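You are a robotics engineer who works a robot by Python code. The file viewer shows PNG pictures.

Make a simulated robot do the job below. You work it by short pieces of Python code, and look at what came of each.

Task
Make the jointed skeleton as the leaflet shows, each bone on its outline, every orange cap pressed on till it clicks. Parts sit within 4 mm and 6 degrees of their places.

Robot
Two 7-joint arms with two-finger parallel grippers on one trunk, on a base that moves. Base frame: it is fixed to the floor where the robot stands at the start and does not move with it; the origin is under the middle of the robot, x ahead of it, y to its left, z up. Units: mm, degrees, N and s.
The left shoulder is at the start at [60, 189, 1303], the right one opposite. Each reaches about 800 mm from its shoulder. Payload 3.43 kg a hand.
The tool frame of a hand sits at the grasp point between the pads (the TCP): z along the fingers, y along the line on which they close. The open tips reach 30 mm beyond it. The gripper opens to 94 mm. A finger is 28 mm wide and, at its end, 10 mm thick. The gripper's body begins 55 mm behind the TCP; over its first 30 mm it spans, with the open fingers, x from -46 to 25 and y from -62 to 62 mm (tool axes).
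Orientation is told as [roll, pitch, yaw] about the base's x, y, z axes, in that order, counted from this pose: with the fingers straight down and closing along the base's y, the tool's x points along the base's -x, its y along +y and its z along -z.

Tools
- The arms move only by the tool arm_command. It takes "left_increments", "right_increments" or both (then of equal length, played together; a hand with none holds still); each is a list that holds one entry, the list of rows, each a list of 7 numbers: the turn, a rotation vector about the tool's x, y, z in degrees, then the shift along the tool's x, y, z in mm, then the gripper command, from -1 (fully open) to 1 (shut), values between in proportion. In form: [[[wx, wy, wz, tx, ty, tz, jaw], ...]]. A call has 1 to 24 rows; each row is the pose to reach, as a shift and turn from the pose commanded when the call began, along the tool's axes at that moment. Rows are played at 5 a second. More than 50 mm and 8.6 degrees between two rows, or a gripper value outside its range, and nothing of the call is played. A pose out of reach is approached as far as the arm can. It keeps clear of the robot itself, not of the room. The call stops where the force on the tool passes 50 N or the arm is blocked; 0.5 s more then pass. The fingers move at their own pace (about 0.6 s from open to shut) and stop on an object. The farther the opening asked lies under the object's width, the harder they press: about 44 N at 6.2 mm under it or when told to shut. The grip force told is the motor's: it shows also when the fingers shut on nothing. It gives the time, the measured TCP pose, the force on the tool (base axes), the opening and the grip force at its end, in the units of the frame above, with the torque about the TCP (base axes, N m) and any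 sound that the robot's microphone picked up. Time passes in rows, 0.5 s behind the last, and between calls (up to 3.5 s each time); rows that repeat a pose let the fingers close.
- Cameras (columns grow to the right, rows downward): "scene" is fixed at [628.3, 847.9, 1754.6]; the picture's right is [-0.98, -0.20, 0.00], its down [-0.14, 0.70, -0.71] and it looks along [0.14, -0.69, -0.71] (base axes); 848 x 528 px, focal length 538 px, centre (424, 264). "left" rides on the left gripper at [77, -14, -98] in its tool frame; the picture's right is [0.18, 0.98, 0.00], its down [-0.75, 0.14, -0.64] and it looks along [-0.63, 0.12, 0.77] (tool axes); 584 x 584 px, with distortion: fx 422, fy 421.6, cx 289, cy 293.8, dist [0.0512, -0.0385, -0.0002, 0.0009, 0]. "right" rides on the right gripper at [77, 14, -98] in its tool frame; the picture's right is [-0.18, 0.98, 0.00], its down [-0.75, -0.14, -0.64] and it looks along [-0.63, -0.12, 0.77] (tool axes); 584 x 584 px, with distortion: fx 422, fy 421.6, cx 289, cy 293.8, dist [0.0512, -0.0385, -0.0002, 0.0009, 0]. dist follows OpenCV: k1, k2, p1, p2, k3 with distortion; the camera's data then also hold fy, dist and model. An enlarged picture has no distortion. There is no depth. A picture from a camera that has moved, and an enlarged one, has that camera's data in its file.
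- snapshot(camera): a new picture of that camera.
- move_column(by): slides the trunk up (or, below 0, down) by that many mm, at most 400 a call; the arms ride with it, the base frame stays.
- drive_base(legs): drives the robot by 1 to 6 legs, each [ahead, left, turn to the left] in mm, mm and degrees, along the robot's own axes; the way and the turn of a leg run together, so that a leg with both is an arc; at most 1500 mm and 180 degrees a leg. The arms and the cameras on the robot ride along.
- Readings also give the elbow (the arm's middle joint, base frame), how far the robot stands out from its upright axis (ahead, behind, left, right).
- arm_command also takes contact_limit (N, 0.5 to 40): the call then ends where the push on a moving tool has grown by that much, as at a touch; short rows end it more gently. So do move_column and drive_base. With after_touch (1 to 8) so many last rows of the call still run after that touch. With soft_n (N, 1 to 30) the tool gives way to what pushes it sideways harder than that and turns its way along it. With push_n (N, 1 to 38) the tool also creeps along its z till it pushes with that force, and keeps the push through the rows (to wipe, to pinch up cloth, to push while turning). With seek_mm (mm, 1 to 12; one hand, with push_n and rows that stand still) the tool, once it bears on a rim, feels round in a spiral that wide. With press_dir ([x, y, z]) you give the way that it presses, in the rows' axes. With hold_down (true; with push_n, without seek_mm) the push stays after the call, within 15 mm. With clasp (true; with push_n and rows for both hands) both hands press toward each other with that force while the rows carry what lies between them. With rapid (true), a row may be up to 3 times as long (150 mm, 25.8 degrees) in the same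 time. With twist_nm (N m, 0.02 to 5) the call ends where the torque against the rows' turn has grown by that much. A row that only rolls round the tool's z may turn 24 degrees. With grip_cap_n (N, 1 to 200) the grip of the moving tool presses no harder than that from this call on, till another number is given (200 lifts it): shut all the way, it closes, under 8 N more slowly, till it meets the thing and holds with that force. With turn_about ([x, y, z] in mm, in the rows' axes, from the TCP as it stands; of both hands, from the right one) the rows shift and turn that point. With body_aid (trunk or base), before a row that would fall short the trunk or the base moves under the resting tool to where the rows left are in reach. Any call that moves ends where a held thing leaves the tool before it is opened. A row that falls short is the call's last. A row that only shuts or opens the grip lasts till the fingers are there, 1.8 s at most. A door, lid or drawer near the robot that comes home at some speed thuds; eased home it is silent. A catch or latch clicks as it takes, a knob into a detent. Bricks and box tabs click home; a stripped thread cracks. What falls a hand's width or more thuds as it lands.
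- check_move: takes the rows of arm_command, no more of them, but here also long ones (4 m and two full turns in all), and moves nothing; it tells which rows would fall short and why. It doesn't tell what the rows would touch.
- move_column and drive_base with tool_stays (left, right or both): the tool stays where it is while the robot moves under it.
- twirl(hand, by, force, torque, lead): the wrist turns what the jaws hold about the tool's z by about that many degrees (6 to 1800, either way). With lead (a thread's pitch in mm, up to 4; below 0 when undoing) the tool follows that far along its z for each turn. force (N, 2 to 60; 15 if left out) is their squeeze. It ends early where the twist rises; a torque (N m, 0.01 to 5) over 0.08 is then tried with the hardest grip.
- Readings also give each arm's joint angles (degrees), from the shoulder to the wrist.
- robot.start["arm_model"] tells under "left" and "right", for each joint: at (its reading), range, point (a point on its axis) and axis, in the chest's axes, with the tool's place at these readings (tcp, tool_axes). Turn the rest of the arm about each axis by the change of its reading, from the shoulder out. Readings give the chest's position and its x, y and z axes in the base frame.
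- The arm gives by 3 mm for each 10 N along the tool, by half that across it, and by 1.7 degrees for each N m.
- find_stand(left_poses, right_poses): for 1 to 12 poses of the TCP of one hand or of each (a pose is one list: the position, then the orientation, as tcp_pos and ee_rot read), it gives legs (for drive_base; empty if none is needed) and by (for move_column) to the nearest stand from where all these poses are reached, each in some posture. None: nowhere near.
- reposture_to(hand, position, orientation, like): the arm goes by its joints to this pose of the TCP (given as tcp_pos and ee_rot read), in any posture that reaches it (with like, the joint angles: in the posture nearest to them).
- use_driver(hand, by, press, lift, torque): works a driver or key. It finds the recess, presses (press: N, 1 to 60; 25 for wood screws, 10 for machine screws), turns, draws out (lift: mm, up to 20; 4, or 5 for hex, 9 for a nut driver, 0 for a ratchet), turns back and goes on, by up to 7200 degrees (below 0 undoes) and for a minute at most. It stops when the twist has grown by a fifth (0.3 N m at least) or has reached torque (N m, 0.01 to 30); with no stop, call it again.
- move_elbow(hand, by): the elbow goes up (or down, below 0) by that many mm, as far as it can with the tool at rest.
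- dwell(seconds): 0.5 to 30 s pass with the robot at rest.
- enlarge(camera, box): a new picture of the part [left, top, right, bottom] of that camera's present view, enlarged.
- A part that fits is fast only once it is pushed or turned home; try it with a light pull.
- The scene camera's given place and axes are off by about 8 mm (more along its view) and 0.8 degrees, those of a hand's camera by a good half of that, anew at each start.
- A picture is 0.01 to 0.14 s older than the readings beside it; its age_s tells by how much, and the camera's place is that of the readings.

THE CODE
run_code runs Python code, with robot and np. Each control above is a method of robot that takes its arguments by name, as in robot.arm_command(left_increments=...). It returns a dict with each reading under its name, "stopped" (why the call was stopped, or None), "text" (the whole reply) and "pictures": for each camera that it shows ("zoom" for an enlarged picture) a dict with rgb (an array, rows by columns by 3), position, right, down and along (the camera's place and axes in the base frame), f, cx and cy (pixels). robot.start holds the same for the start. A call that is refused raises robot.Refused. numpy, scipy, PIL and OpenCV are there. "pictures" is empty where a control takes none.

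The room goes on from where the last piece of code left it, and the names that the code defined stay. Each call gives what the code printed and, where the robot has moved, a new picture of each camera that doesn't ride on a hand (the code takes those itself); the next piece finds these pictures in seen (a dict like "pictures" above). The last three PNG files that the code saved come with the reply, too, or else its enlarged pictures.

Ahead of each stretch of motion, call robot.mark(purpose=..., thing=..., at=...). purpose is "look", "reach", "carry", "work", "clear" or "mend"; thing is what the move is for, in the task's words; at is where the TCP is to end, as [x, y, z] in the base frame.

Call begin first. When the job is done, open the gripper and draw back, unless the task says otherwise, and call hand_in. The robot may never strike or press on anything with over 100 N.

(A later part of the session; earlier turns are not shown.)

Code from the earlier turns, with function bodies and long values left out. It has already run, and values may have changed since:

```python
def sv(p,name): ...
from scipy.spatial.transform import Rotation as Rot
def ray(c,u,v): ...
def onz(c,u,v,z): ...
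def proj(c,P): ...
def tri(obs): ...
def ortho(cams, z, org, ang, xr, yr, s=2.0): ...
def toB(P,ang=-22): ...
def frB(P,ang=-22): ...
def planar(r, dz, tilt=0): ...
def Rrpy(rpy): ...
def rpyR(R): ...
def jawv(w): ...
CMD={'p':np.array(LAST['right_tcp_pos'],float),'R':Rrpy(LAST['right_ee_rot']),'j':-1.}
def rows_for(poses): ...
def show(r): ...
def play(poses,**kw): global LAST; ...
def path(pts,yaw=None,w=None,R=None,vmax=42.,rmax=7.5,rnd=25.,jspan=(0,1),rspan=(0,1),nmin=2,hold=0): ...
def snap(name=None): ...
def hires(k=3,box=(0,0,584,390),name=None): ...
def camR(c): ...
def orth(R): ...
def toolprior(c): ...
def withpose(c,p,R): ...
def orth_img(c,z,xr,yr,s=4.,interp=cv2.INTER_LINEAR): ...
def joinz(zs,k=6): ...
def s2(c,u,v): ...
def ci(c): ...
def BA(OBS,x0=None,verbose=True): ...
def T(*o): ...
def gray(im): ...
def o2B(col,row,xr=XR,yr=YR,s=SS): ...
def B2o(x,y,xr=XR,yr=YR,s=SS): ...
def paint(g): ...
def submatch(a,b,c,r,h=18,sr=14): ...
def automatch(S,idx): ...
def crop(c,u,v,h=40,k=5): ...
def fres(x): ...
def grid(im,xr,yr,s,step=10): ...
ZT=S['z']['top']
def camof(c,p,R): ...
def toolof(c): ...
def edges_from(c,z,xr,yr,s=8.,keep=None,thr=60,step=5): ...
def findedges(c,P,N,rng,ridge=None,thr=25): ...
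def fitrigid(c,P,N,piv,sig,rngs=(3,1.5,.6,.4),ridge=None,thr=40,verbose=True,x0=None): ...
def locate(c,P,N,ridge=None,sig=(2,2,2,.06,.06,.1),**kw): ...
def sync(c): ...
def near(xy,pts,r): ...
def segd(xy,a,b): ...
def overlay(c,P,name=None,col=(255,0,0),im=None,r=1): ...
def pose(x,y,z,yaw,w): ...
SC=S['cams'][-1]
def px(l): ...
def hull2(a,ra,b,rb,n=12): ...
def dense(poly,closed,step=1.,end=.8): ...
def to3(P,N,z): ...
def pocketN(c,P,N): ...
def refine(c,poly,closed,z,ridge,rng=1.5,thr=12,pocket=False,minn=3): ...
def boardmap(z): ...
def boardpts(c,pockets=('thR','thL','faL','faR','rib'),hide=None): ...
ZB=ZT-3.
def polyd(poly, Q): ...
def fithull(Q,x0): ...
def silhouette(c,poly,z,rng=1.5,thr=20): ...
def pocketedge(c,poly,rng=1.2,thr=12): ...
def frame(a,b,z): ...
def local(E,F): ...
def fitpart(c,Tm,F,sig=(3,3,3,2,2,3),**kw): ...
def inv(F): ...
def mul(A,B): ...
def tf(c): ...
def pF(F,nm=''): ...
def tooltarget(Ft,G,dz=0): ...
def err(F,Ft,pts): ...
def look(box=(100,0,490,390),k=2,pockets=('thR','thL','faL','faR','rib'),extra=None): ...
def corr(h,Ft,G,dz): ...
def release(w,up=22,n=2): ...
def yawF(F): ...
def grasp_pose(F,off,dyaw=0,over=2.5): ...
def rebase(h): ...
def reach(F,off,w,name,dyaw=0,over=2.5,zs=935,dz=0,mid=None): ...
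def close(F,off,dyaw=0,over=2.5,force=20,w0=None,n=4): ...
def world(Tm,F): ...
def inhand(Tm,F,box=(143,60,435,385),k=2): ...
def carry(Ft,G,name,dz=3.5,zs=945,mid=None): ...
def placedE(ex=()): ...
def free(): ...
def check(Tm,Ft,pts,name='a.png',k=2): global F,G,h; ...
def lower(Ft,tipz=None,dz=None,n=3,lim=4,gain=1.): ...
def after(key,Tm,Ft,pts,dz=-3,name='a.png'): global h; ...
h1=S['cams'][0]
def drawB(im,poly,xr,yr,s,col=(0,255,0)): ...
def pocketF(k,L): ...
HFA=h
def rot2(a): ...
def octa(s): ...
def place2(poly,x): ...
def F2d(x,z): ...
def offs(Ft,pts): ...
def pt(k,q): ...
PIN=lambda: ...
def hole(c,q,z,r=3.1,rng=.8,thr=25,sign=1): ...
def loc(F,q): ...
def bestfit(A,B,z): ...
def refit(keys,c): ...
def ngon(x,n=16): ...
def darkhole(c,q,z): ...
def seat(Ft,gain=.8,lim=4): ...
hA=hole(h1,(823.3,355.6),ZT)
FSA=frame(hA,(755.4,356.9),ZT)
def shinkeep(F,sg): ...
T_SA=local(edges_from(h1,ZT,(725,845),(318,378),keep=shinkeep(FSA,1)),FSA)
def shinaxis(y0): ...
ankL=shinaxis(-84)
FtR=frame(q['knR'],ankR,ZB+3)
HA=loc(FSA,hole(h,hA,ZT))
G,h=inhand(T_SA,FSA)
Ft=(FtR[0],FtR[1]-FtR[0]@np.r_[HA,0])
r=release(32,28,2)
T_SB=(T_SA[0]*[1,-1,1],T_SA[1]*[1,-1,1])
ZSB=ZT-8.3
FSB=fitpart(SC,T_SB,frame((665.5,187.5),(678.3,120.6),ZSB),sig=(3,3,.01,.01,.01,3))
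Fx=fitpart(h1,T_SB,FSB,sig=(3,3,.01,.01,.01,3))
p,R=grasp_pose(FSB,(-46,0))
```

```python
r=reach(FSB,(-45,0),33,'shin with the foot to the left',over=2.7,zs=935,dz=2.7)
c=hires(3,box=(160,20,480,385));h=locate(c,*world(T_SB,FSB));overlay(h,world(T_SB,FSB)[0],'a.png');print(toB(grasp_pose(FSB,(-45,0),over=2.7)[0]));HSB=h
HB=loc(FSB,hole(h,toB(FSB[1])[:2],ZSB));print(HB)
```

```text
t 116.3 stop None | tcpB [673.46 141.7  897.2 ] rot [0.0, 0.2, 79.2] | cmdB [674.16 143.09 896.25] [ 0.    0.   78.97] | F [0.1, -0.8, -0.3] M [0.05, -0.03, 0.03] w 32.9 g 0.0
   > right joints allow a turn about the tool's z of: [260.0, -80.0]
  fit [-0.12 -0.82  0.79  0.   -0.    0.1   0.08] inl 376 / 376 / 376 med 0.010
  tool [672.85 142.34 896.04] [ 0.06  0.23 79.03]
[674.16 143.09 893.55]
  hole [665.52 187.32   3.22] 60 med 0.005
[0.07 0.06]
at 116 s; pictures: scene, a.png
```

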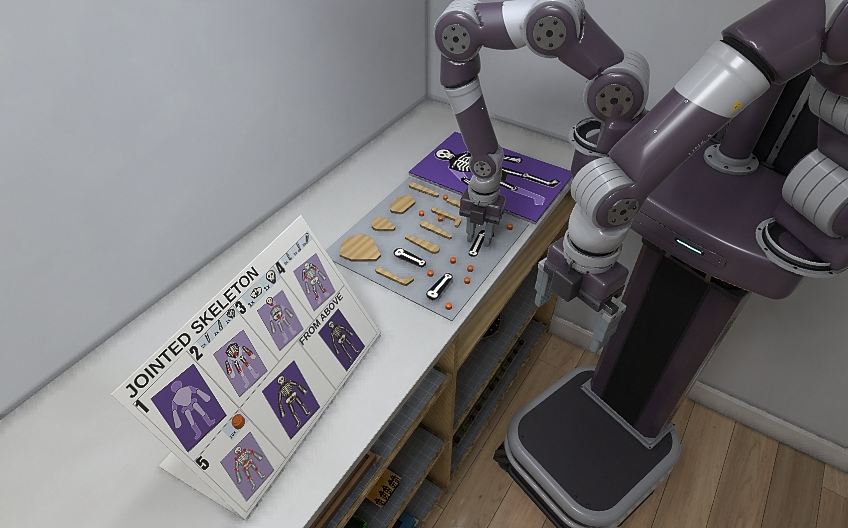

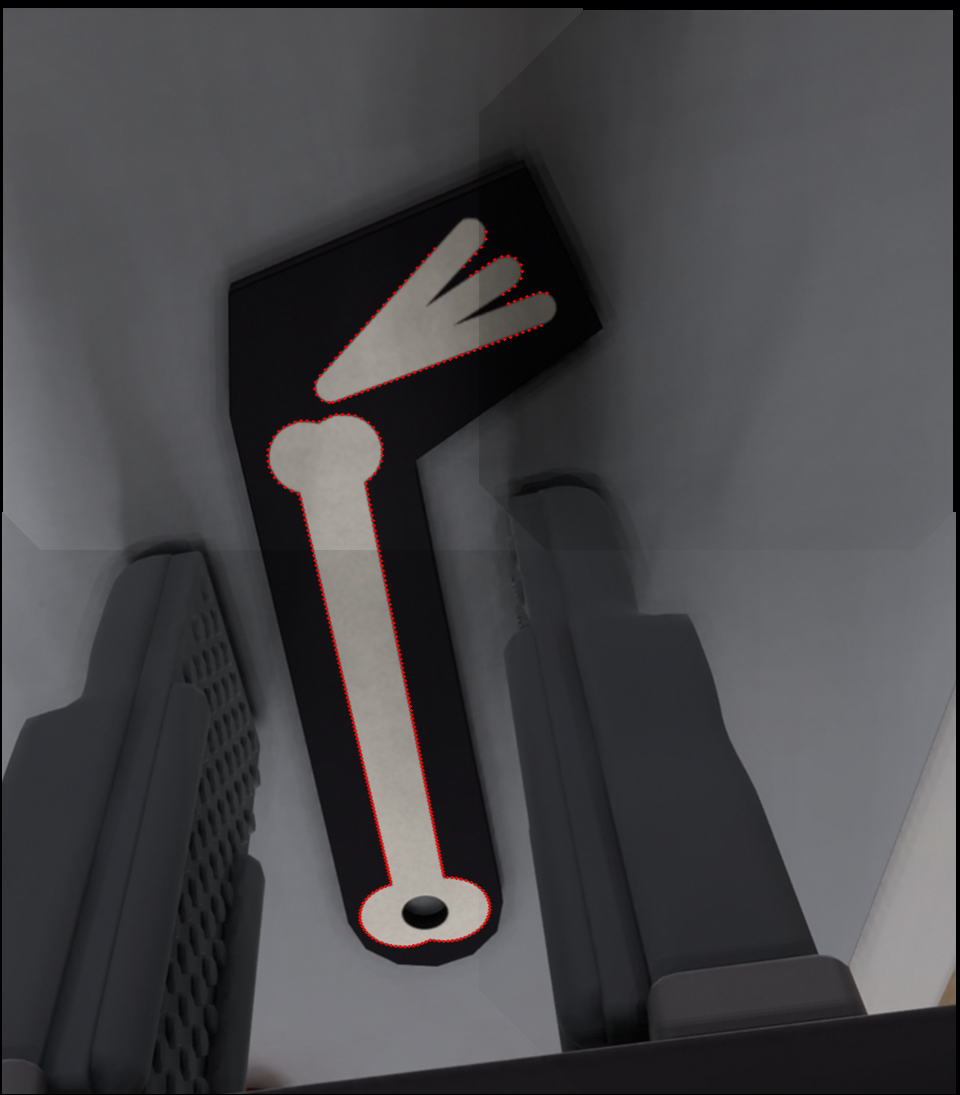

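```python
rebase(h)
p,R=grasp_pose(FSB,(-45,0),over=2.7)
r=play([(p+[0,0,1],R,jawv(31)),(p,R,jawv(28))]+[(p,R,1.)]*4,grip_cap_n=22)
G,h=inhand(T_SB,FSB)
q=PIN();FtL=frame(q['knL'],ankL,ZB+3);Ft=(FtL[0],FtL[1]-FtL[0]@np.r_[HB,0])
if 17<r['right_gripper_width']<23 and G[1][2]<28.2:
    r=carry(Ft,G,'shin with the foot to the left',dz=13)
    check(T_SB,Ft,[HB,(-80,0)]);print(r['right_joint angles'])
```

```text
t 118.4 stop None | tcpB [672.9  143.09 893.9 ] rot [0.1, 0.2, 79.2] | cmdB [674.16 143.09 893.55] [ 0.    0.   78.97] | F [0.8, -0.6, -0.3] M [0.02, 0.03, -0.01] w 19.2 g 19.9
   > right joints allow a turn about the tool's z of: [260.0, -80.0]
  fit [-0.88  0.05  0.62  0.28  0.13  0.29  0.07] inl 330 / 335 / 376 med 0.009
  tool [673.93 143.46 893.51] [-0.02  0.46 78.85]
  G [-44.81  -0.04  26.89] [ 0.02 -0.46  0.12]
t 123.7 stop None | tcpB [644.49 -84.52 916.7 ] rot [0.1, -0.2, -22.2] | cmdB [645.64 -83.63 914.81] [  0.     0.   -22.55] | F [-0.3, -0.2, -0.5] M [-0.01, -0.04, 0.01] w 19.2 g 20.6
   > right joints allow a turn about the tool's z of: [210.0, -130.0]
  fit [-0.66  0.42  0.34 -0.03  0.08  0.02  0.03] inl 656 / 844 / 5983 med 0.041
  tool [646.08 -84.41 915.13] [  0.15  -0.25 -22.25]
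  fit [-0.02  0.01  0.05  0.11 -0.02 -0.    0.07] inl 330 / 335 / 376 med 0.011
   [690.98 -84.57 888.46] [ 0.28 -0.69 -0.13]
   off at [0.07 0.06] [ 0.76 -0.46 13.91]
   off at [-80.   0.] [ 0.76 -0.88 12.95]
  G [-44.79  -0.04  26.87]
[112.7, 50.8, 30.3, 112.5, -0.8, -13.7, -41.9]
at 124 s; pictures: scene, a.png
```

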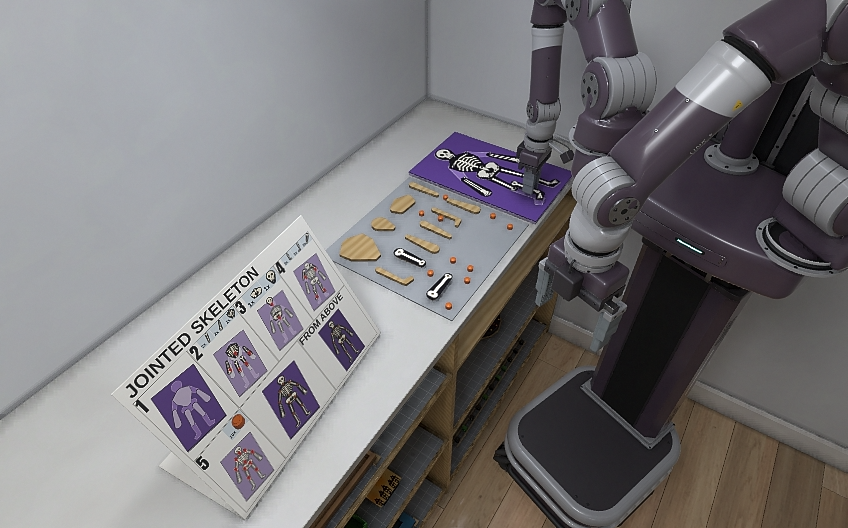

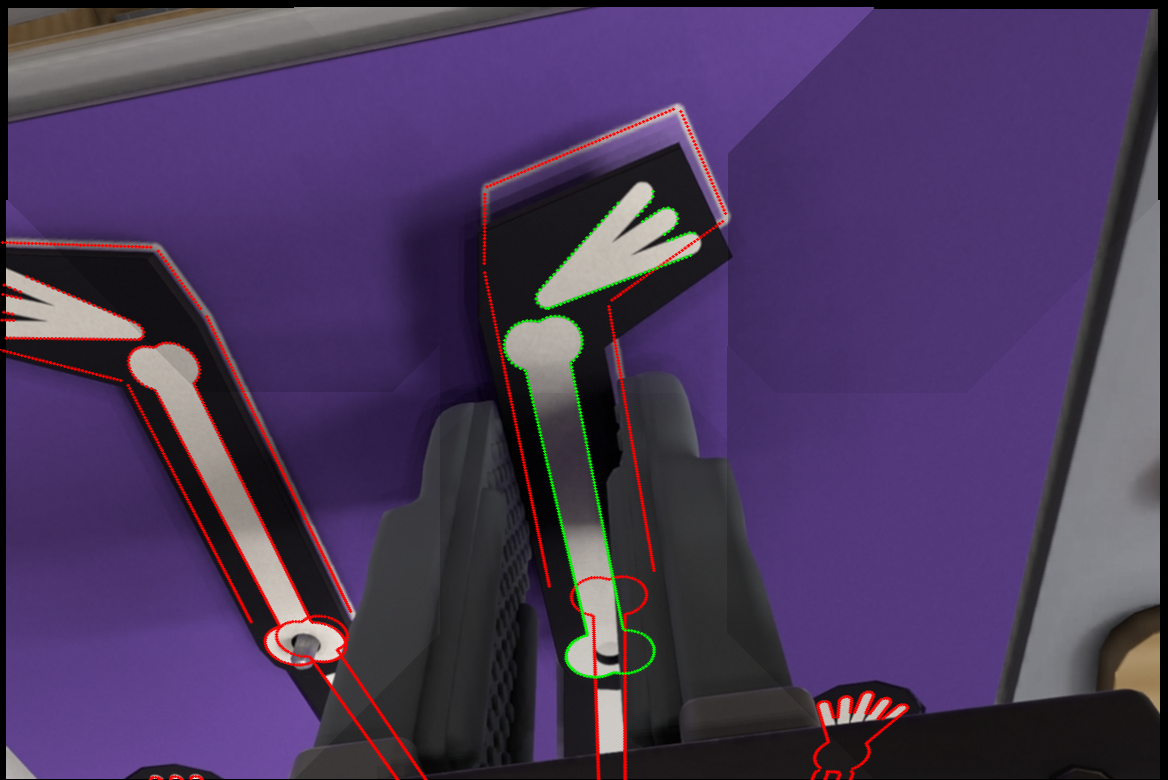

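```python
r=seat(Ft,gain=.7)
check(T_SB,Ft,[HB,(-80,0)])
```

```text
t 125.8 stop None | tcpB [645.53 -82.81 902.1 ] rot [0.0, -0.2, -22.7] | cmdB [645.78 -83.83 901.96] [  0.     0.   -22.54] | F [0.7, 0.6, -0.2] M [0.02, 0.02, 0.01] w 19.2 g 19.8
   > right joints allow a turn about the tool's z of: [210.0, -130.0]
  fit [-0.08  0.3   0.54 -0.01  0.04  0.    0.05] inl 528 / 778 / 5983 med 0.040
  tool [645.87 -83.5  901.76] [  0.07  -0.2  -22.72]
  fit [ 0.01 -0.    0.02  0.03  0.15  0.    0.06] inl 323 / 333 / 376 med 0.011
   [690.76 -84.07 874.96] [ 0.17 -0.49 -0.6 ]
   off at [0.07 0.06] [0.53 0.04 0.4 ]
   off at [-80.   0.] [ 0.54  0.28 -0.28]
  G [-44.79  -0.04  26.96]
at 126 s; pictures: scene, a.png
```

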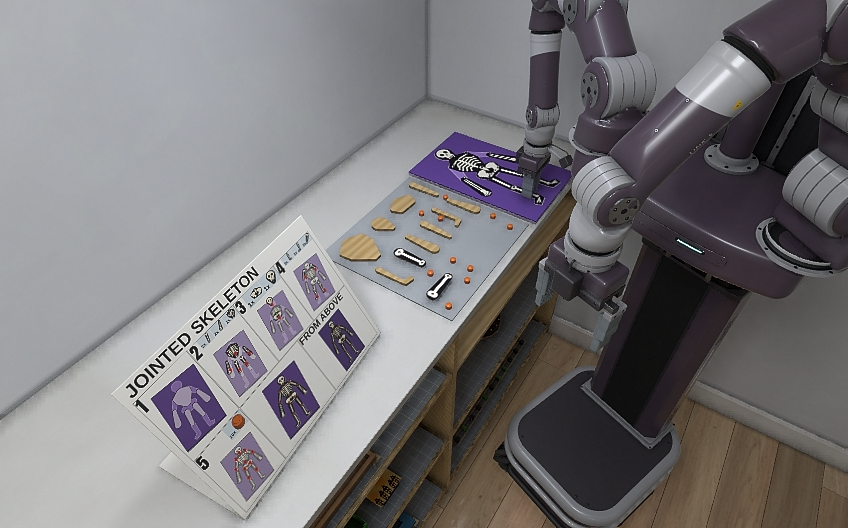

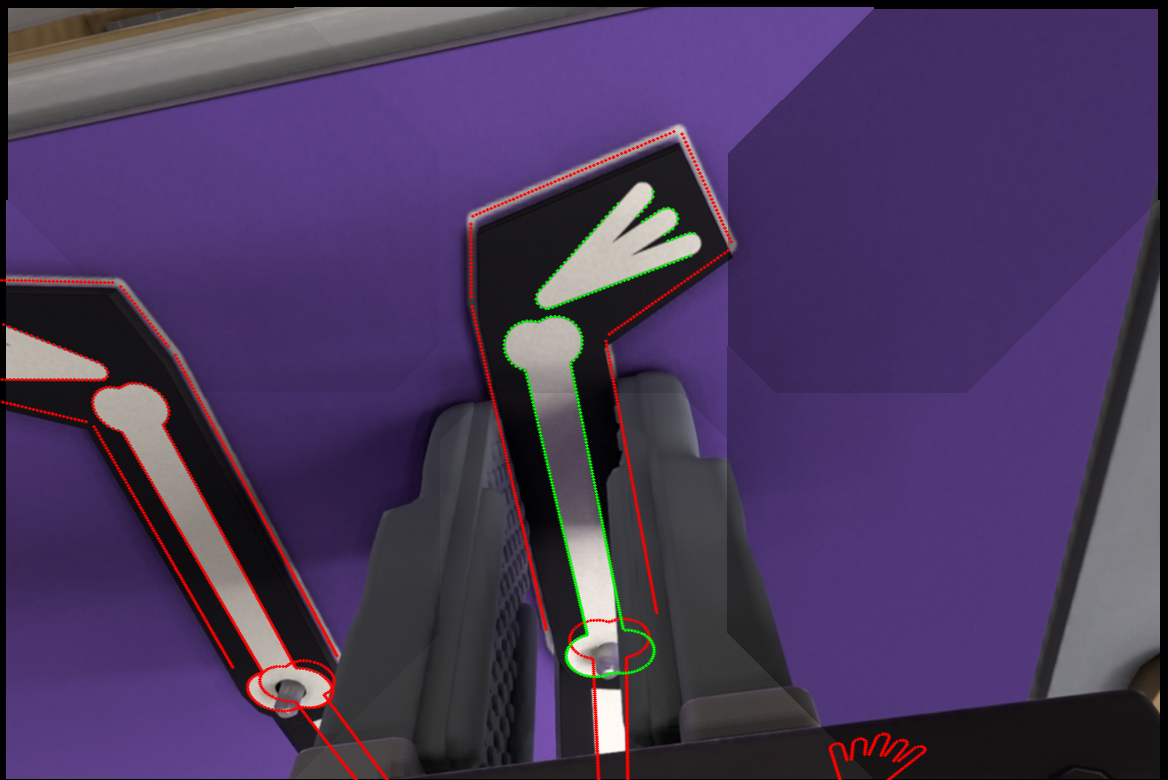

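```python
robot.mark(purpose='clear',thing='shin with the foot to the left',at=list(CMD['p']+[0,0,28]))
r=release(34,28,2)
after('shL',T_SB,Ft,[HB,(-80,0)],dz=0,name='b.png')
a=toB(onz(HFA,915,504,ZT))[:2];b=toB(onz(HFA,952,99,ZT))[:2]
a=hole(HFA,a,ZT);b=hole(HFA,b,ZT);FU1=frame(a,b,ZT);LU=np.linalg.norm(a-b);print(LU);pF(FU1)
T_UA=local(edges_from(HFA,ZT,(730,830),(265,303),s=8,thr=40,keep=lambda xy:((segd(xy,a,b)<5)|near(xy,[a],11.7)|near(xy,[b],9.4))&~near(xy,[a,b],4.2)),FU1);print(len(T_UA[0]))
a2=hole(h1,toB(onz(h1,1207,399,ZT))[:2],ZT);b2=hole(h1,toB(onz(h1,955,295,ZT))[:2],ZT);FU2=fitpart(h1,T_UA,frame(a2,b2,ZT),sig=(3,3,.01,.01,.01,3));pF(FU2)
Fx=fitpart(h1,T_UA,FU1,sig=(3,3,.01,.01,.01,3));pF(Fx)
r=reach(FU1,(-38,0),36,'first upper arm',over=2.5,zs=938)
c=hires(3,box=(195,20,390,385));h=locate(c,*world(T_UA,FU1));overlay(h,world(T_UA,FU1)[0],'a.png');print(toB(grasp_pose(FU1,(-38,0))[0]))
HU=np.array([loc(FU1,hole(h,q_,ZT)) for q_ in (a,b)]);print(HU)
```

```text
t 127.5 stop None | tcpB [644.67 -83.37 930.9 ] rot [0.0, -0.1, -22.7] | cmdB [645.78 -83.83 929.96] [  0.     0.   -22.54] | F [0.4, -0.3, 0.9] M [-0.02, -0.02, 0.07] w 34.1 g 0.1
   > right joints allow a turn about the tool's z of: [210.0, -130.0]
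  fit [-0.42  0.01  0.7   0.15  0.17  0.01  0.01] inl 810 / 1185 / 5983 med 0.071
  tool [645.46 -83.06 930.03] [ -0.03  -0.28 -22.68]
  fit [ 0.59  0.14 -0.45 -0.11 -0.16 -0.21  0.04] inl 371 / 374 / 376 med 0.008
   [690.7  -83.92 874.25] [-0.04 -0.19 -0.64]
   off at [0.07 0.06] [ 0.48  0.19 -0.3 ]
   off at [-80.   0.] [ 0.48  0.49 -0.56]
  hole [810.85 285.72   3.19] 60 med 0.009
  hole [746.3  286.98   3.23] 60 med 0.007
64.56243281445909
   [810.85 285.72 874.55] [ 0.    0.   -1.12]
278
  hole [674.17 356.37   3.2 ] 60 med 0.012
  hole [672.98 291.75   3.21] 60 med 0.011
  fit [ 0.05 -0.04  0.    0.   -0.   -0.   -0.03] inl 278 / 278 / 278 med 0.010
   [674.23 356.35 874.55] [-0.   -0.   88.94]
  fit [-0.01  0.    0.   -0.   -0.    0.02 -0.06] inl 278 / 278 / 278 med 0.010
   [810.84 285.72 874.55] [-0.  -0.  -1.1]
t 131.6 stop None | tcpB [771.84 287.14 902.3 ] rot [-0.1, 0.1, -22.9] | cmdB [772.86 286.46 902.05] [  0.     0.   -23.12] | F [0.1, -1.0, -0.1] M [0.03, -0.03, -0.03] w 35.1 g 0.1
   > right joints allow a turn about the tool's z of: [140.0, -200.0]
  fit [-0.42  0.31 -0.23 -0.    0.    0.08  0.02] inl 278 / 278 / 278 med 0.009
  tool [773.3  286.82 902.4 ] [ -0.11   0.12 -22.95]
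[772.86 286.46 902.05]
  hole [810.85 285.76   3.21] 60 med 0.005
  hole [746.31 286.99   3.24] 60 med 0.005
[[ -0.     0.04]
 [-64.55   0.01]]
at 132 s; pictures: scene, b.png, a.png
```

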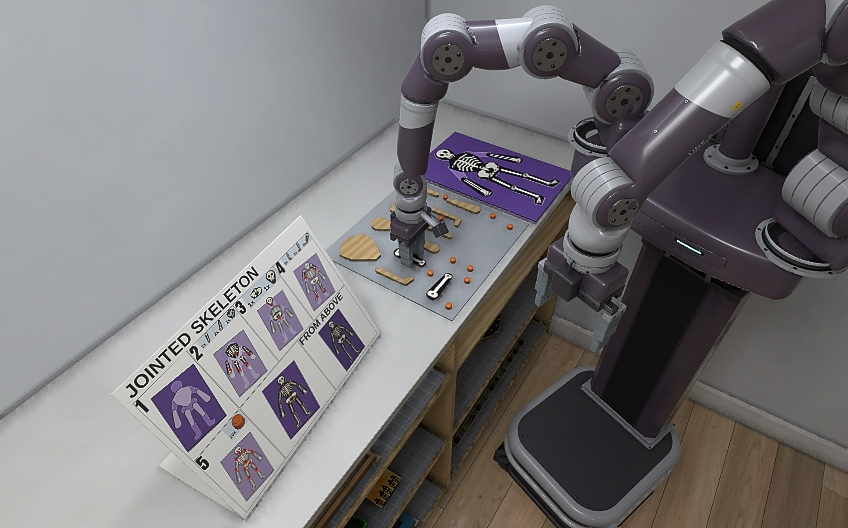

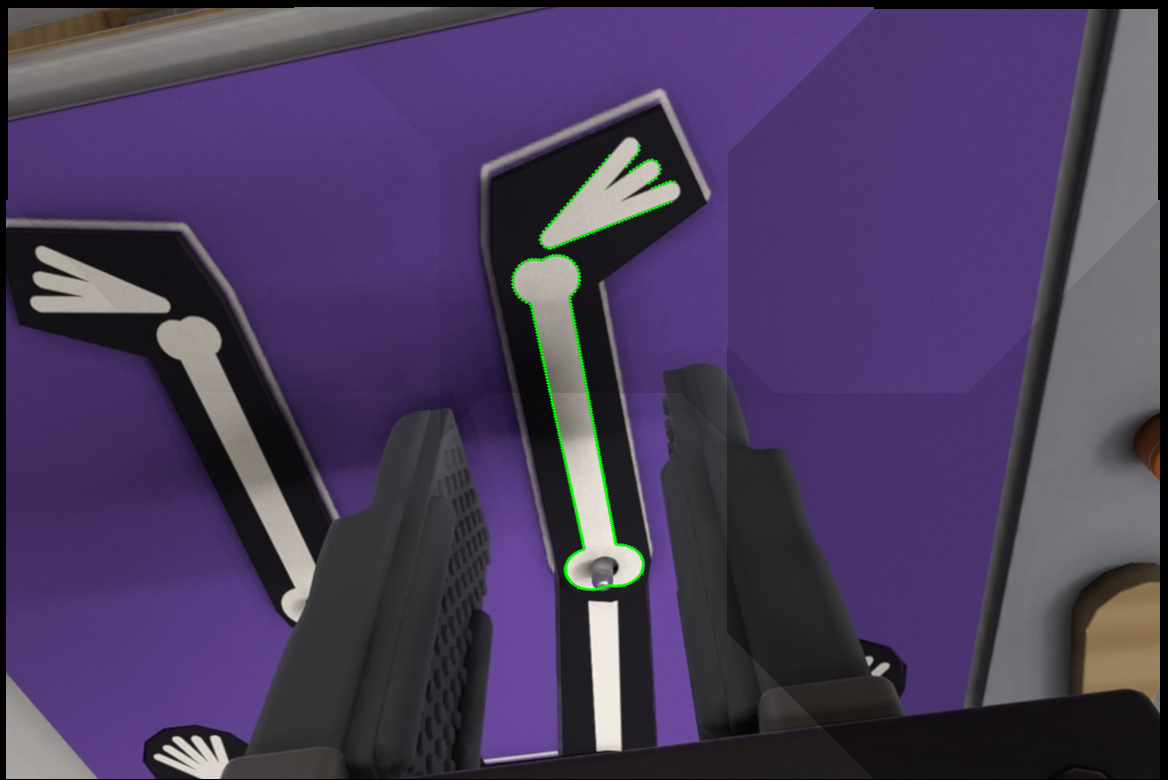

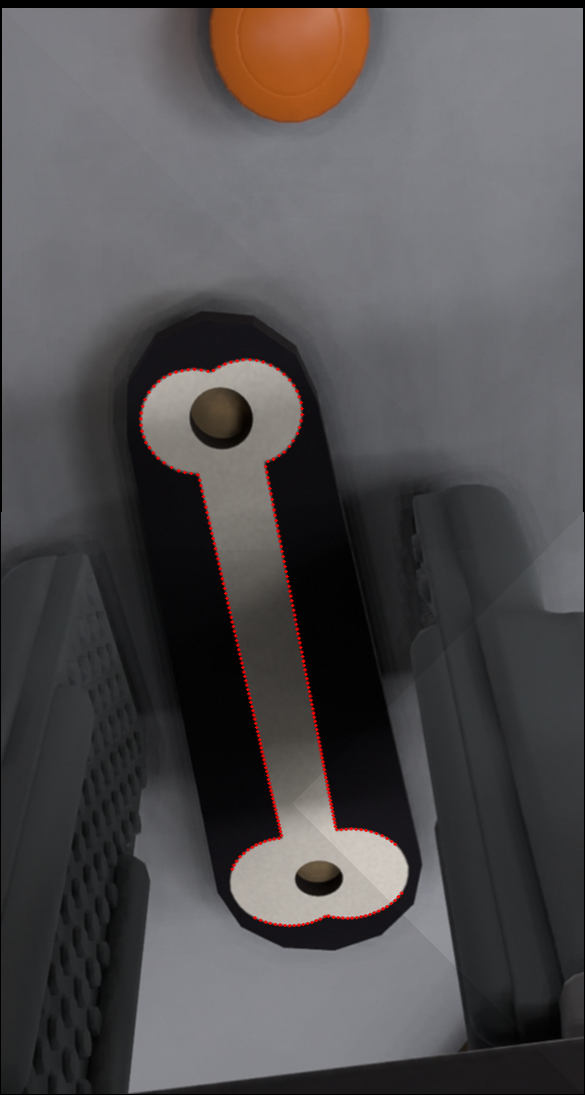

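```python
q=PIN();Ft=bestfit(HU,[q['shL'],q['elL']],ZB+3)
rebase(h)
r=close(FU1,(-38,0),over=2.5,w0=31,force=20)
G,h=inhand(T_UA,FU1)
if 20<r['right_gripper_width']<27:
    r=carry(Ft,G,'first upper arm',dz=13)
    check(T_UA,Ft,HU)
    refit(['rib','faL'],h)
```

```text
best fit [878.06 -84.02] -31.96188839142708 left [[-0.13, 0.08], [0.13, -0.08]]
t 133.3 stop None | tcpB [772.34 285.08 901.9 ] rot [0.0, 0.1, -23.2] | cmdB [772.86 286.46 902.05] [  0.     0.   -23.12] | F [0.1, 0.0, 0.4] M [0.01, 0.01, -0.03] w 23.6 g 17.2
   > right joints allow a turn about the tool's z of: [140.0, -200.0]
  fit [-0.08 -1.43  0.81 -1.98  0.68  0.09  0.  ] inl 257 / 263 / 278 med 0.013
  tool [772.68 285.46 901.16] [  2.11   0.32 -23.31]
  G [-38.3    0.15  26.41] [-2.11 -0.31  0.2 ]
t 137.4 stop None | tcpB [844.03 -63.98 912.7 ] rot [0.0, -0.1, -54.1] | cmdB [845.16 -64.67 914.16] [  0.     0.   -54.15] | F [-0.1, 0.6, -0.2] M [0.02, -0.03, -0.02] w 23.6 g 17.2
   > right joints allow a turn about the tool's z of: [160.0, -180.0]
  fit [ 0.17 -0.06 -0.93  0.01  0.05 -0.07 -0.04] inl 1260 / 1559 / 6359 med 0.068
  tool [844.36 -64.47 913.91] [  0.05  -0.13 -54.06]
  fit [ 0.06 -0.12 -0.22 -0.73  0.89 -0.03 -0.  ] inl 262 / 263 / 278 med 0.006
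   [877.05 -84.78 887.41] [ -3.21  -0.51 -31.88]
   off at [-0.    0.04] [-1.01 -0.77 12.85]
   off at [-64.55   0.01] [-1.05 -0.85 12.28]
  G [-38.43   0.12  26.59]
  fit [ 0.07  0.13  0.03 -0.02 -0.   -0.1  -0.08] inl 320 / 337 / 1314 med 0.039
   rib [0.01 0.11 0.04] -0.10125134886441955
  fit [-0.27  0.07  0.   -0.    0.    0.11  0.02] inl 236 / 236 / 560 med 0.007
   faL [-0.25  0.06  0.  ] 0.10546622603175848
at 137 s; pictures: scene, a.png
```

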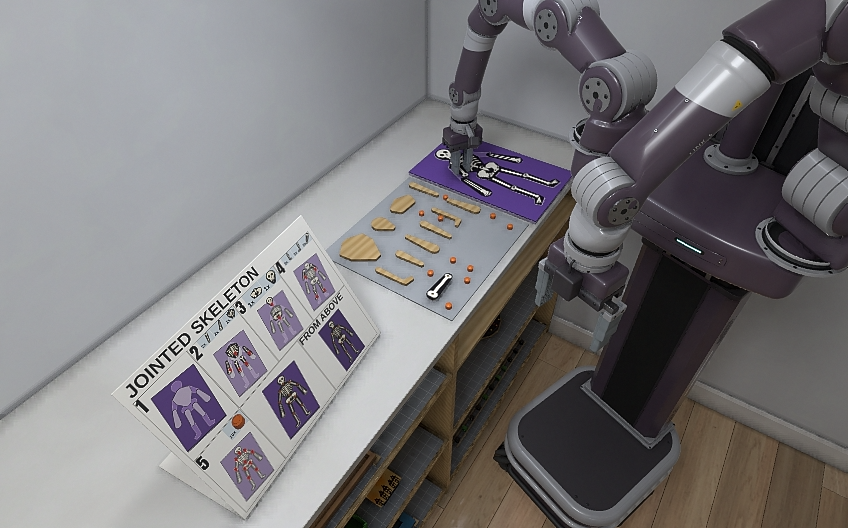

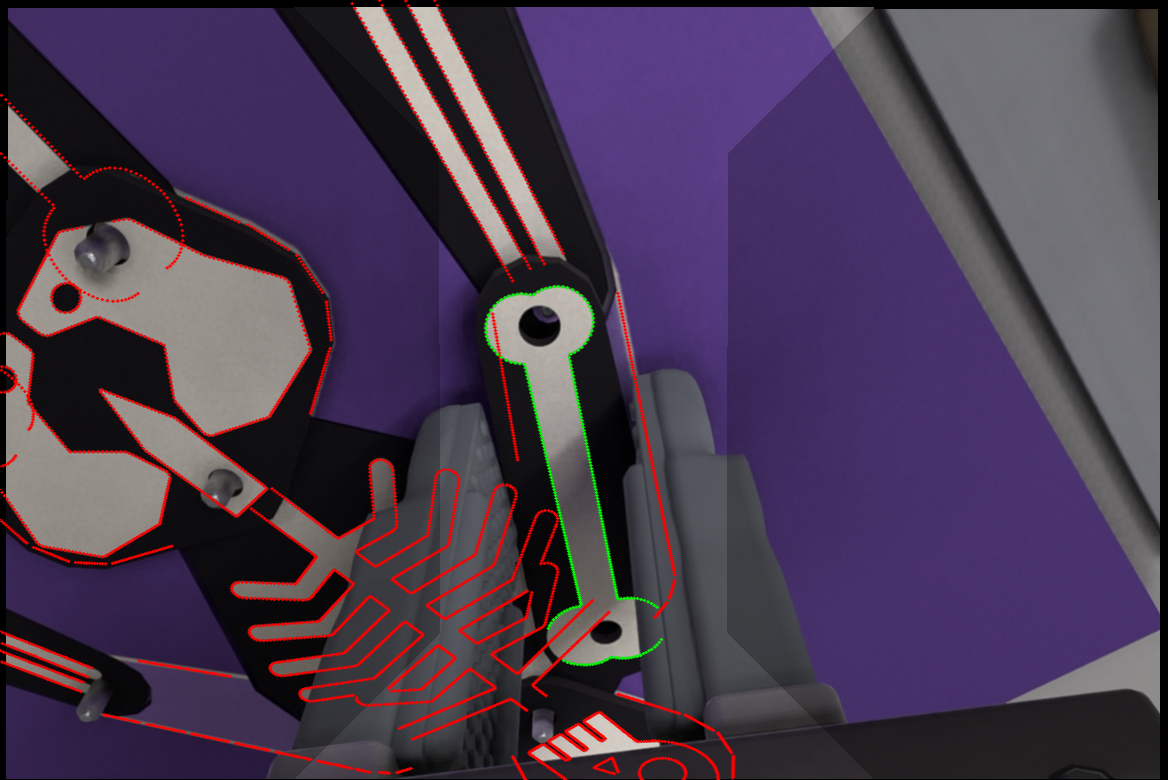

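```python
def tooltarget(Ft,G,dz=0,Rt=None,mid=None):
    """upright tool pose that brings the held part's middle to its place"""
    mid=(np.array([0,0,30.])-G[1])@G[0]*[1,1,0]+[0,0,-1.5]
    R=Rrpy([0,0,0]) if Rt is None else Rt
    R=Rot.from_euler('z',yawF(Ft)-yawF((R@G[0],)),degrees=True).as_matrix()@R
    return Ft[1]+Ft[0]@mid-R@(G[0]@mid+G[1])+[0,0,dz],R
def corr(h,Ft,G,dz):
    p0,R0_=toolof(h);p,R=tooltarget(Ft,G,dz,R0_)
    CMD['p']=p0;e=rpyR(CMD['R']);CMD['R']=Rrpy([e[0],e[1],rpyR(R0_)[2]])
    return p,Rrpy([e[0],e[1],rpyR(R)[2]])
q=PIN();Ft=bestfit(HU,[q['shL'],q['elL']],ZB+3)
p,R=corr(h,Ft,G,0);print(toB(p-CMD['p']),offs(Ft,HU))
r=seat(Ft,gain=.85)
check(T_UA,Ft,HU)
```

```text
best fit [878.03 -83.84] -31.768621723683403 left [[-0.24, 0.15], [0.24, -0.15]]
[  0.97   0.96 -12.51] [[-0.98 -0.95 12.85]
 [-0.91 -0.84 12.28]]
t 138.9 stop None | tcpB [844.6  -64.07 902.7 ] rot [0.1, -0.1, -54.1] | cmdB [845.18 -63.66 901.95] [  0.     0.   -53.95] | F [0.1, -0.6, -0.1] M [0.0, -0.01, 0.01] w 23.6 g 17.1
   > right joints allow a turn about the tool's z of: [160.0, -180.0]
  fit [ 0.62 -0.62  0.17 -0.   -0.12 -0.17 -0.07] inl 912 / 1168 / 6359 med 0.060
  tool [844.85 -63.44 902.5 ] [ -0.04   0.03 -53.98]
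  fit [ 0.   -0.01 -0.03 -0.19 -0.11  0.01 -0.  ] inl 262 / 263 / 278 med 0.006
   [877.5  -83.69 875.98] [ -3.31  -0.57 -31.79]
   off at [-0.    0.04] [-0.53  0.15  1.42]
   off at [-64.55   0.01] [-0.51  0.16  0.79]
  G [-38.43   0.12  26.5 ]
at 139 s; pictures: scene, a.png
```

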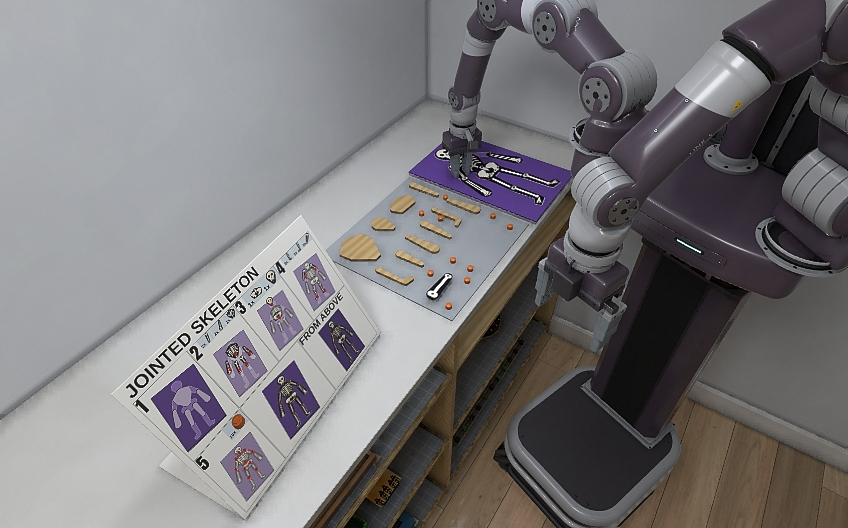

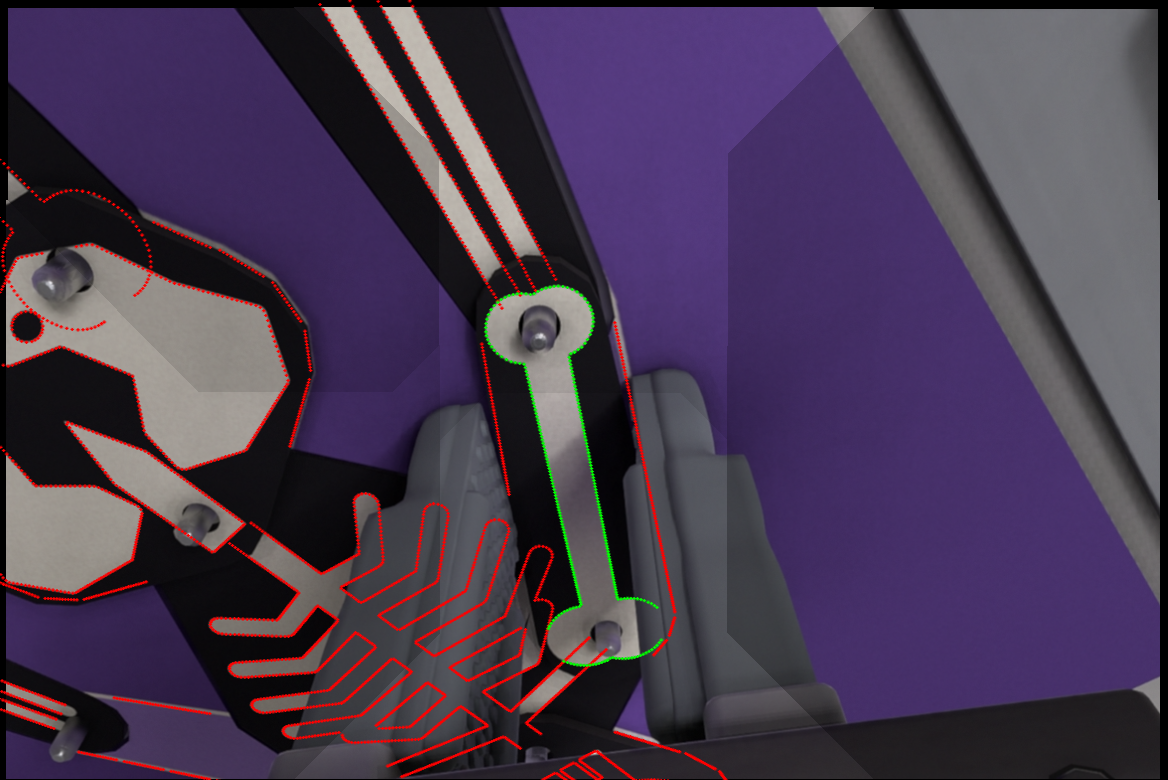

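```python
def reach(F,off,w,name,dyaw=0,over=2.5,zs=935,dz=0,mid=None):
    p,R=grasp_pose(F,off,dyaw,over);robot.mark(purpose='reach',thing=name,at=list(p))
    pts=([mid] if mid is not None else [])+[np.r_[p[:2],max(zs,p[2]+dz+15)],p+[0,0,dz]]
    L=np.linalg.norm(p[:2]-CMD['p'][:2])+25
    return play(path(pts,R=R,w=w,rnd=22,jspan=(0,.6),rspan=(0,1-22/L),rmax=8.2))
robot.mark(purpose='clear',thing='first upper arm',at=list(CMD['p']+[0,0,28]))
r=release(36,28,2)
after('uaL',T_UA,Ft,HU,dz=0,name='b.png')
r=reach(FU2,(-37,0),36,'second upper arm',over=2.5,zs=938)
c=hires(3,box=(0,0,584,390));h=locate(c,*world(T_UA,FU2));overlay(h,world(T_UA,FU2)[0],'a.png');print(toB(grasp_pose(FU2,(-37,0))[0]));HU2=h
```

```text
t 140.5 stop None | tcpB [843.73 -64.85 929.9 ] rot [0.0, -0.1, -54.1] | cmdB [845.18 -63.66 929.95] [  0.     0.   -53.95] | F [-0.4, -0.2, 0.0] M [0.0, 0.02, 0.01] w 35.5 g 0.0
   > right joints allow a turn about the tool's z of: [160.0, -180.0]
  fit [-0.23 -0.27  0.39  0.04 -0.07  0.09 -0.07] inl 1503 / 2094 / 6359 med 0.071
  tool [844.83 -64.25 930.22] [ -0.08  -0.1  -54.17]
  fit [-0.44 -0.24 -0.3  -0.16  0.21 -0.18 -0.02] inl 278 / 278 / 278 med 0.006
   [877.65 -84.31 874.26] [ -0.26   0.   -31.95]
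   off at [-0.    0.04] [-0.38 -0.47 -0.3 ]
   off at [-64.55   0.01] [-0.27 -0.3  -0.3 ]
t 145.6 stop None | tcpB [672.49 319.48 901.4 ] rot [-0.3, 0.2, 66.8] | cmdB [673.54 319.36 902.05] [ 0.    0.   66.94] | F [-0.2, 0.4, -0.8] M [-0.01, -0.03, 0.03] w 35.5 g 0.0
   > right joints allow a turn about the tool's z of: [360.0, -290.0]
  fit [-0.08 -0.65  0.31  0.   -0.    0.01  0.02] inl 278 / 278 / 278 med 0.006
  tool [672.94 320.18 901.37] [-0.26  0.2  66.79]
[673.54 319.36 902.05]
at 146 s; pictures: scene, b.png, a.png
```

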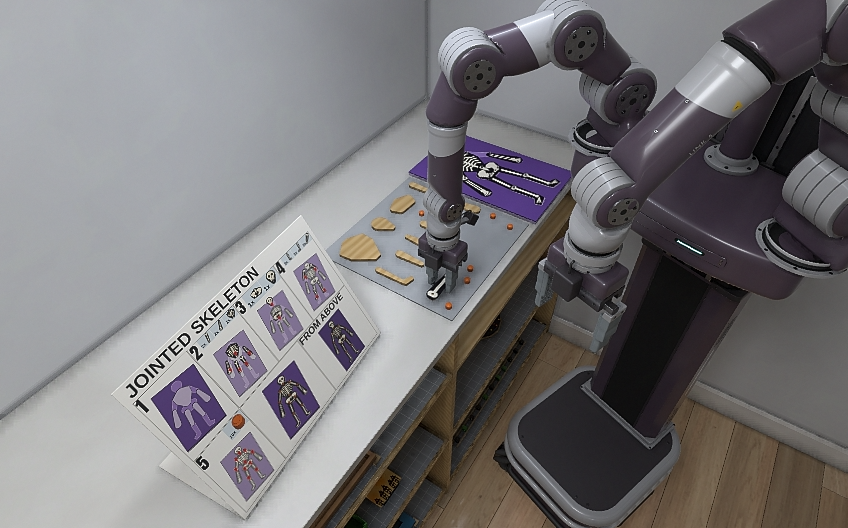

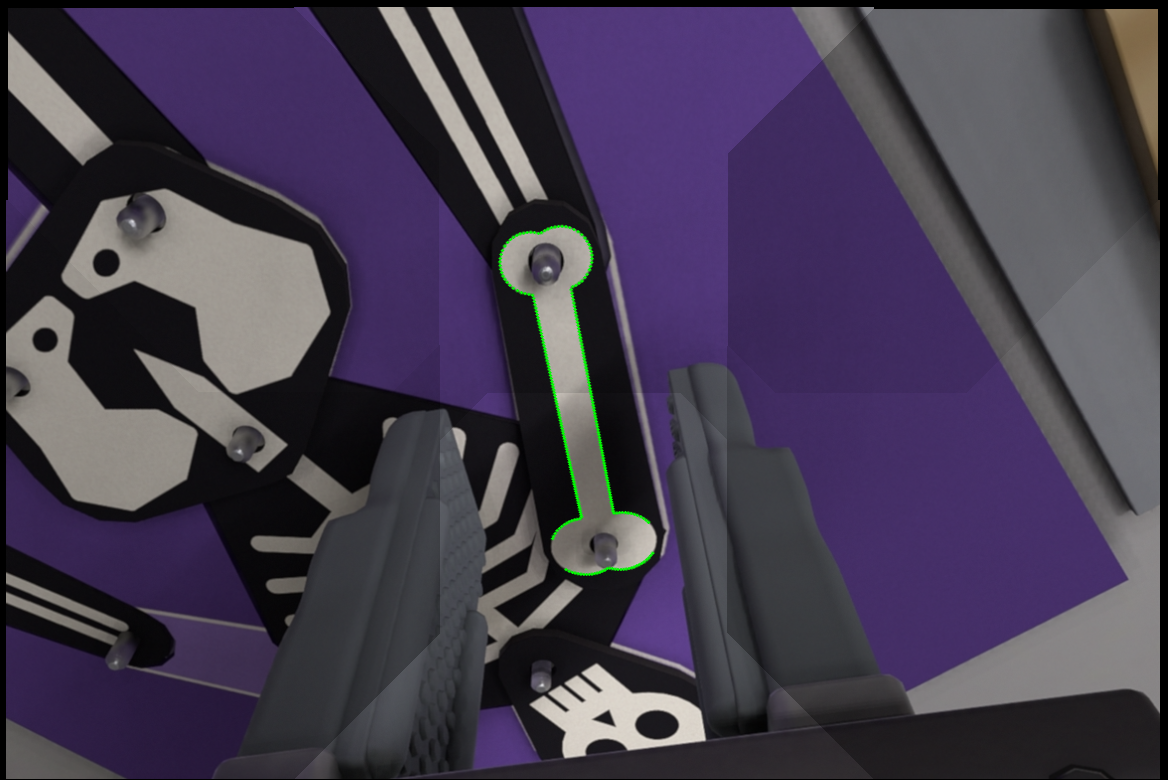

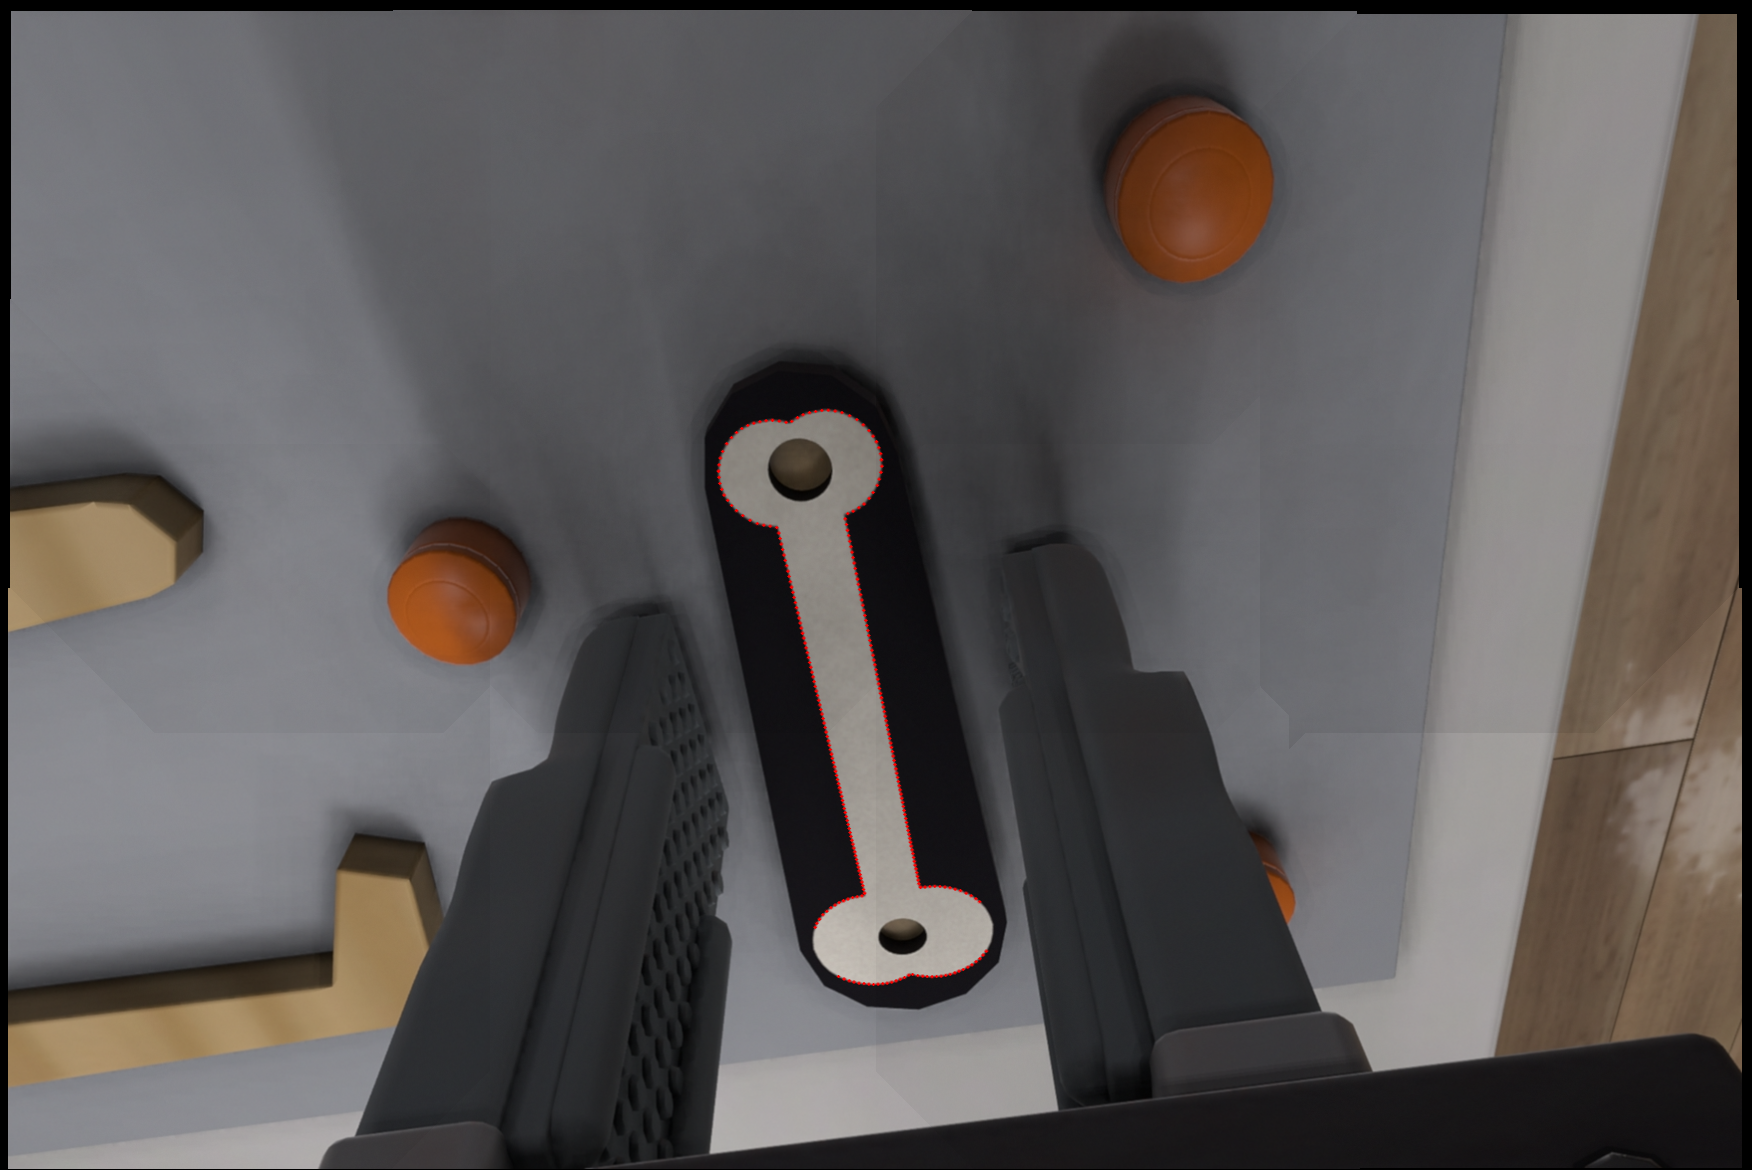

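```python
q=PIN();Ft=bestfit(HU,[q['shR'],q['elR']],ZB+3)
rebase(h)
r=close(FU2,(-37,0),over=2.7,w0=31,force=20)
G,h=inhand(T_UA,FU2)
if 20<r['right_gripper_width']<27:
    r=carry(Ft,G,'second upper arm',dz=13)
    check(T_UA,Ft,HU)
    refit(['rib','faR'],h)
    q=PIN();Ft=bestfit(HU,[q['shR'],q['elR']],ZB+3);print(offs(Ft,HU))
```

```text
best fit [ 876.38 -159.94] 31.057213323655642 left [[-0.46, -0.27], [0.46, 0.27]]
t 147.7 stop None | tcpB [674.07 319.04 901.3 ] rot [0.0, 0.3, 67.2] | cmdB [673.54 319.36 901.85] [ 0.    0.   66.94] | F [0.1, -0.3, -0.3] M [0.02, 0.01, 0.01] w 24.1 g 17.2
   > right joints allow a turn about the tool's z of: [360.0, -290.0]
  fit [ 0.97 -0.41 -0.29 -0.31 -1.   -0.16 -0.01] inl 263 / 265 / 278 med 0.007
  tool [674.1  318.88 902.19] [ 0.98  0.43 67.37]
  G [-37.67  -0.19  27.36] [-0.98 -0.43 -0.43]
t 153.3 stop None | tcpB [ 846.14 -179.72  915.8 ] rot [-0.1, -0.2, 9.9] | cmdB [ 844.13 -179.44  915.2 ] [0.   0.   9.48] | F [0.1, -0.4, 0.0] M [0.03, -0.01, -0.02] w 24.2 g 17.7
   > right joints allow a turn about the tool's z of: [240.0, -100.0]
  fit [-0.15 -0.25  0.19  0.02 -0.1  -0.04 -0.05] inl 1276 / 1701 / 6637 med 0.071
  tool [ 846.62 -179.22  916.  ] [-0.13 -0.07  9.92]
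  fit [-0.11 -0.03 -0.09 -0.27 -0.02  0.02 -0.01] inl 263 / 265 / 278 med 0.006
   [ 878.66 -159.56  888.58] [-1.38 -0.48 31.52]
   off at [-0.    0.04] [ 2.28  0.39 14.02]
   off at [-64.55   0.01] [ 2.55 -0.06 13.48]
  G [-37.56  -0.18  27.47]
  fit [-0.1  -0.16 -0.02 -0.    0.02 -0.3  -0.06] inl 720 / 731 / 1314 med 0.014
   rib [-0.04 -0.29 -0.02] -0.3042100914707859
  fit [-0.15 -0.02 -0.    0.    0.    0.05  0.03] inl 192 / 192 / 560 med 0.005
   faR [-0.14 -0.04 -0.  ] 0.046897131809002346
  best fit [ 876.24 -160.17] 30.917896051327382 left [[-0.36, -0.22], [0.36, 0.22]]
[[ 2.43  0.62 14.02]
 [ 2.78  0.04 13.48]]
at 153 s; pictures: scene, a.png
```

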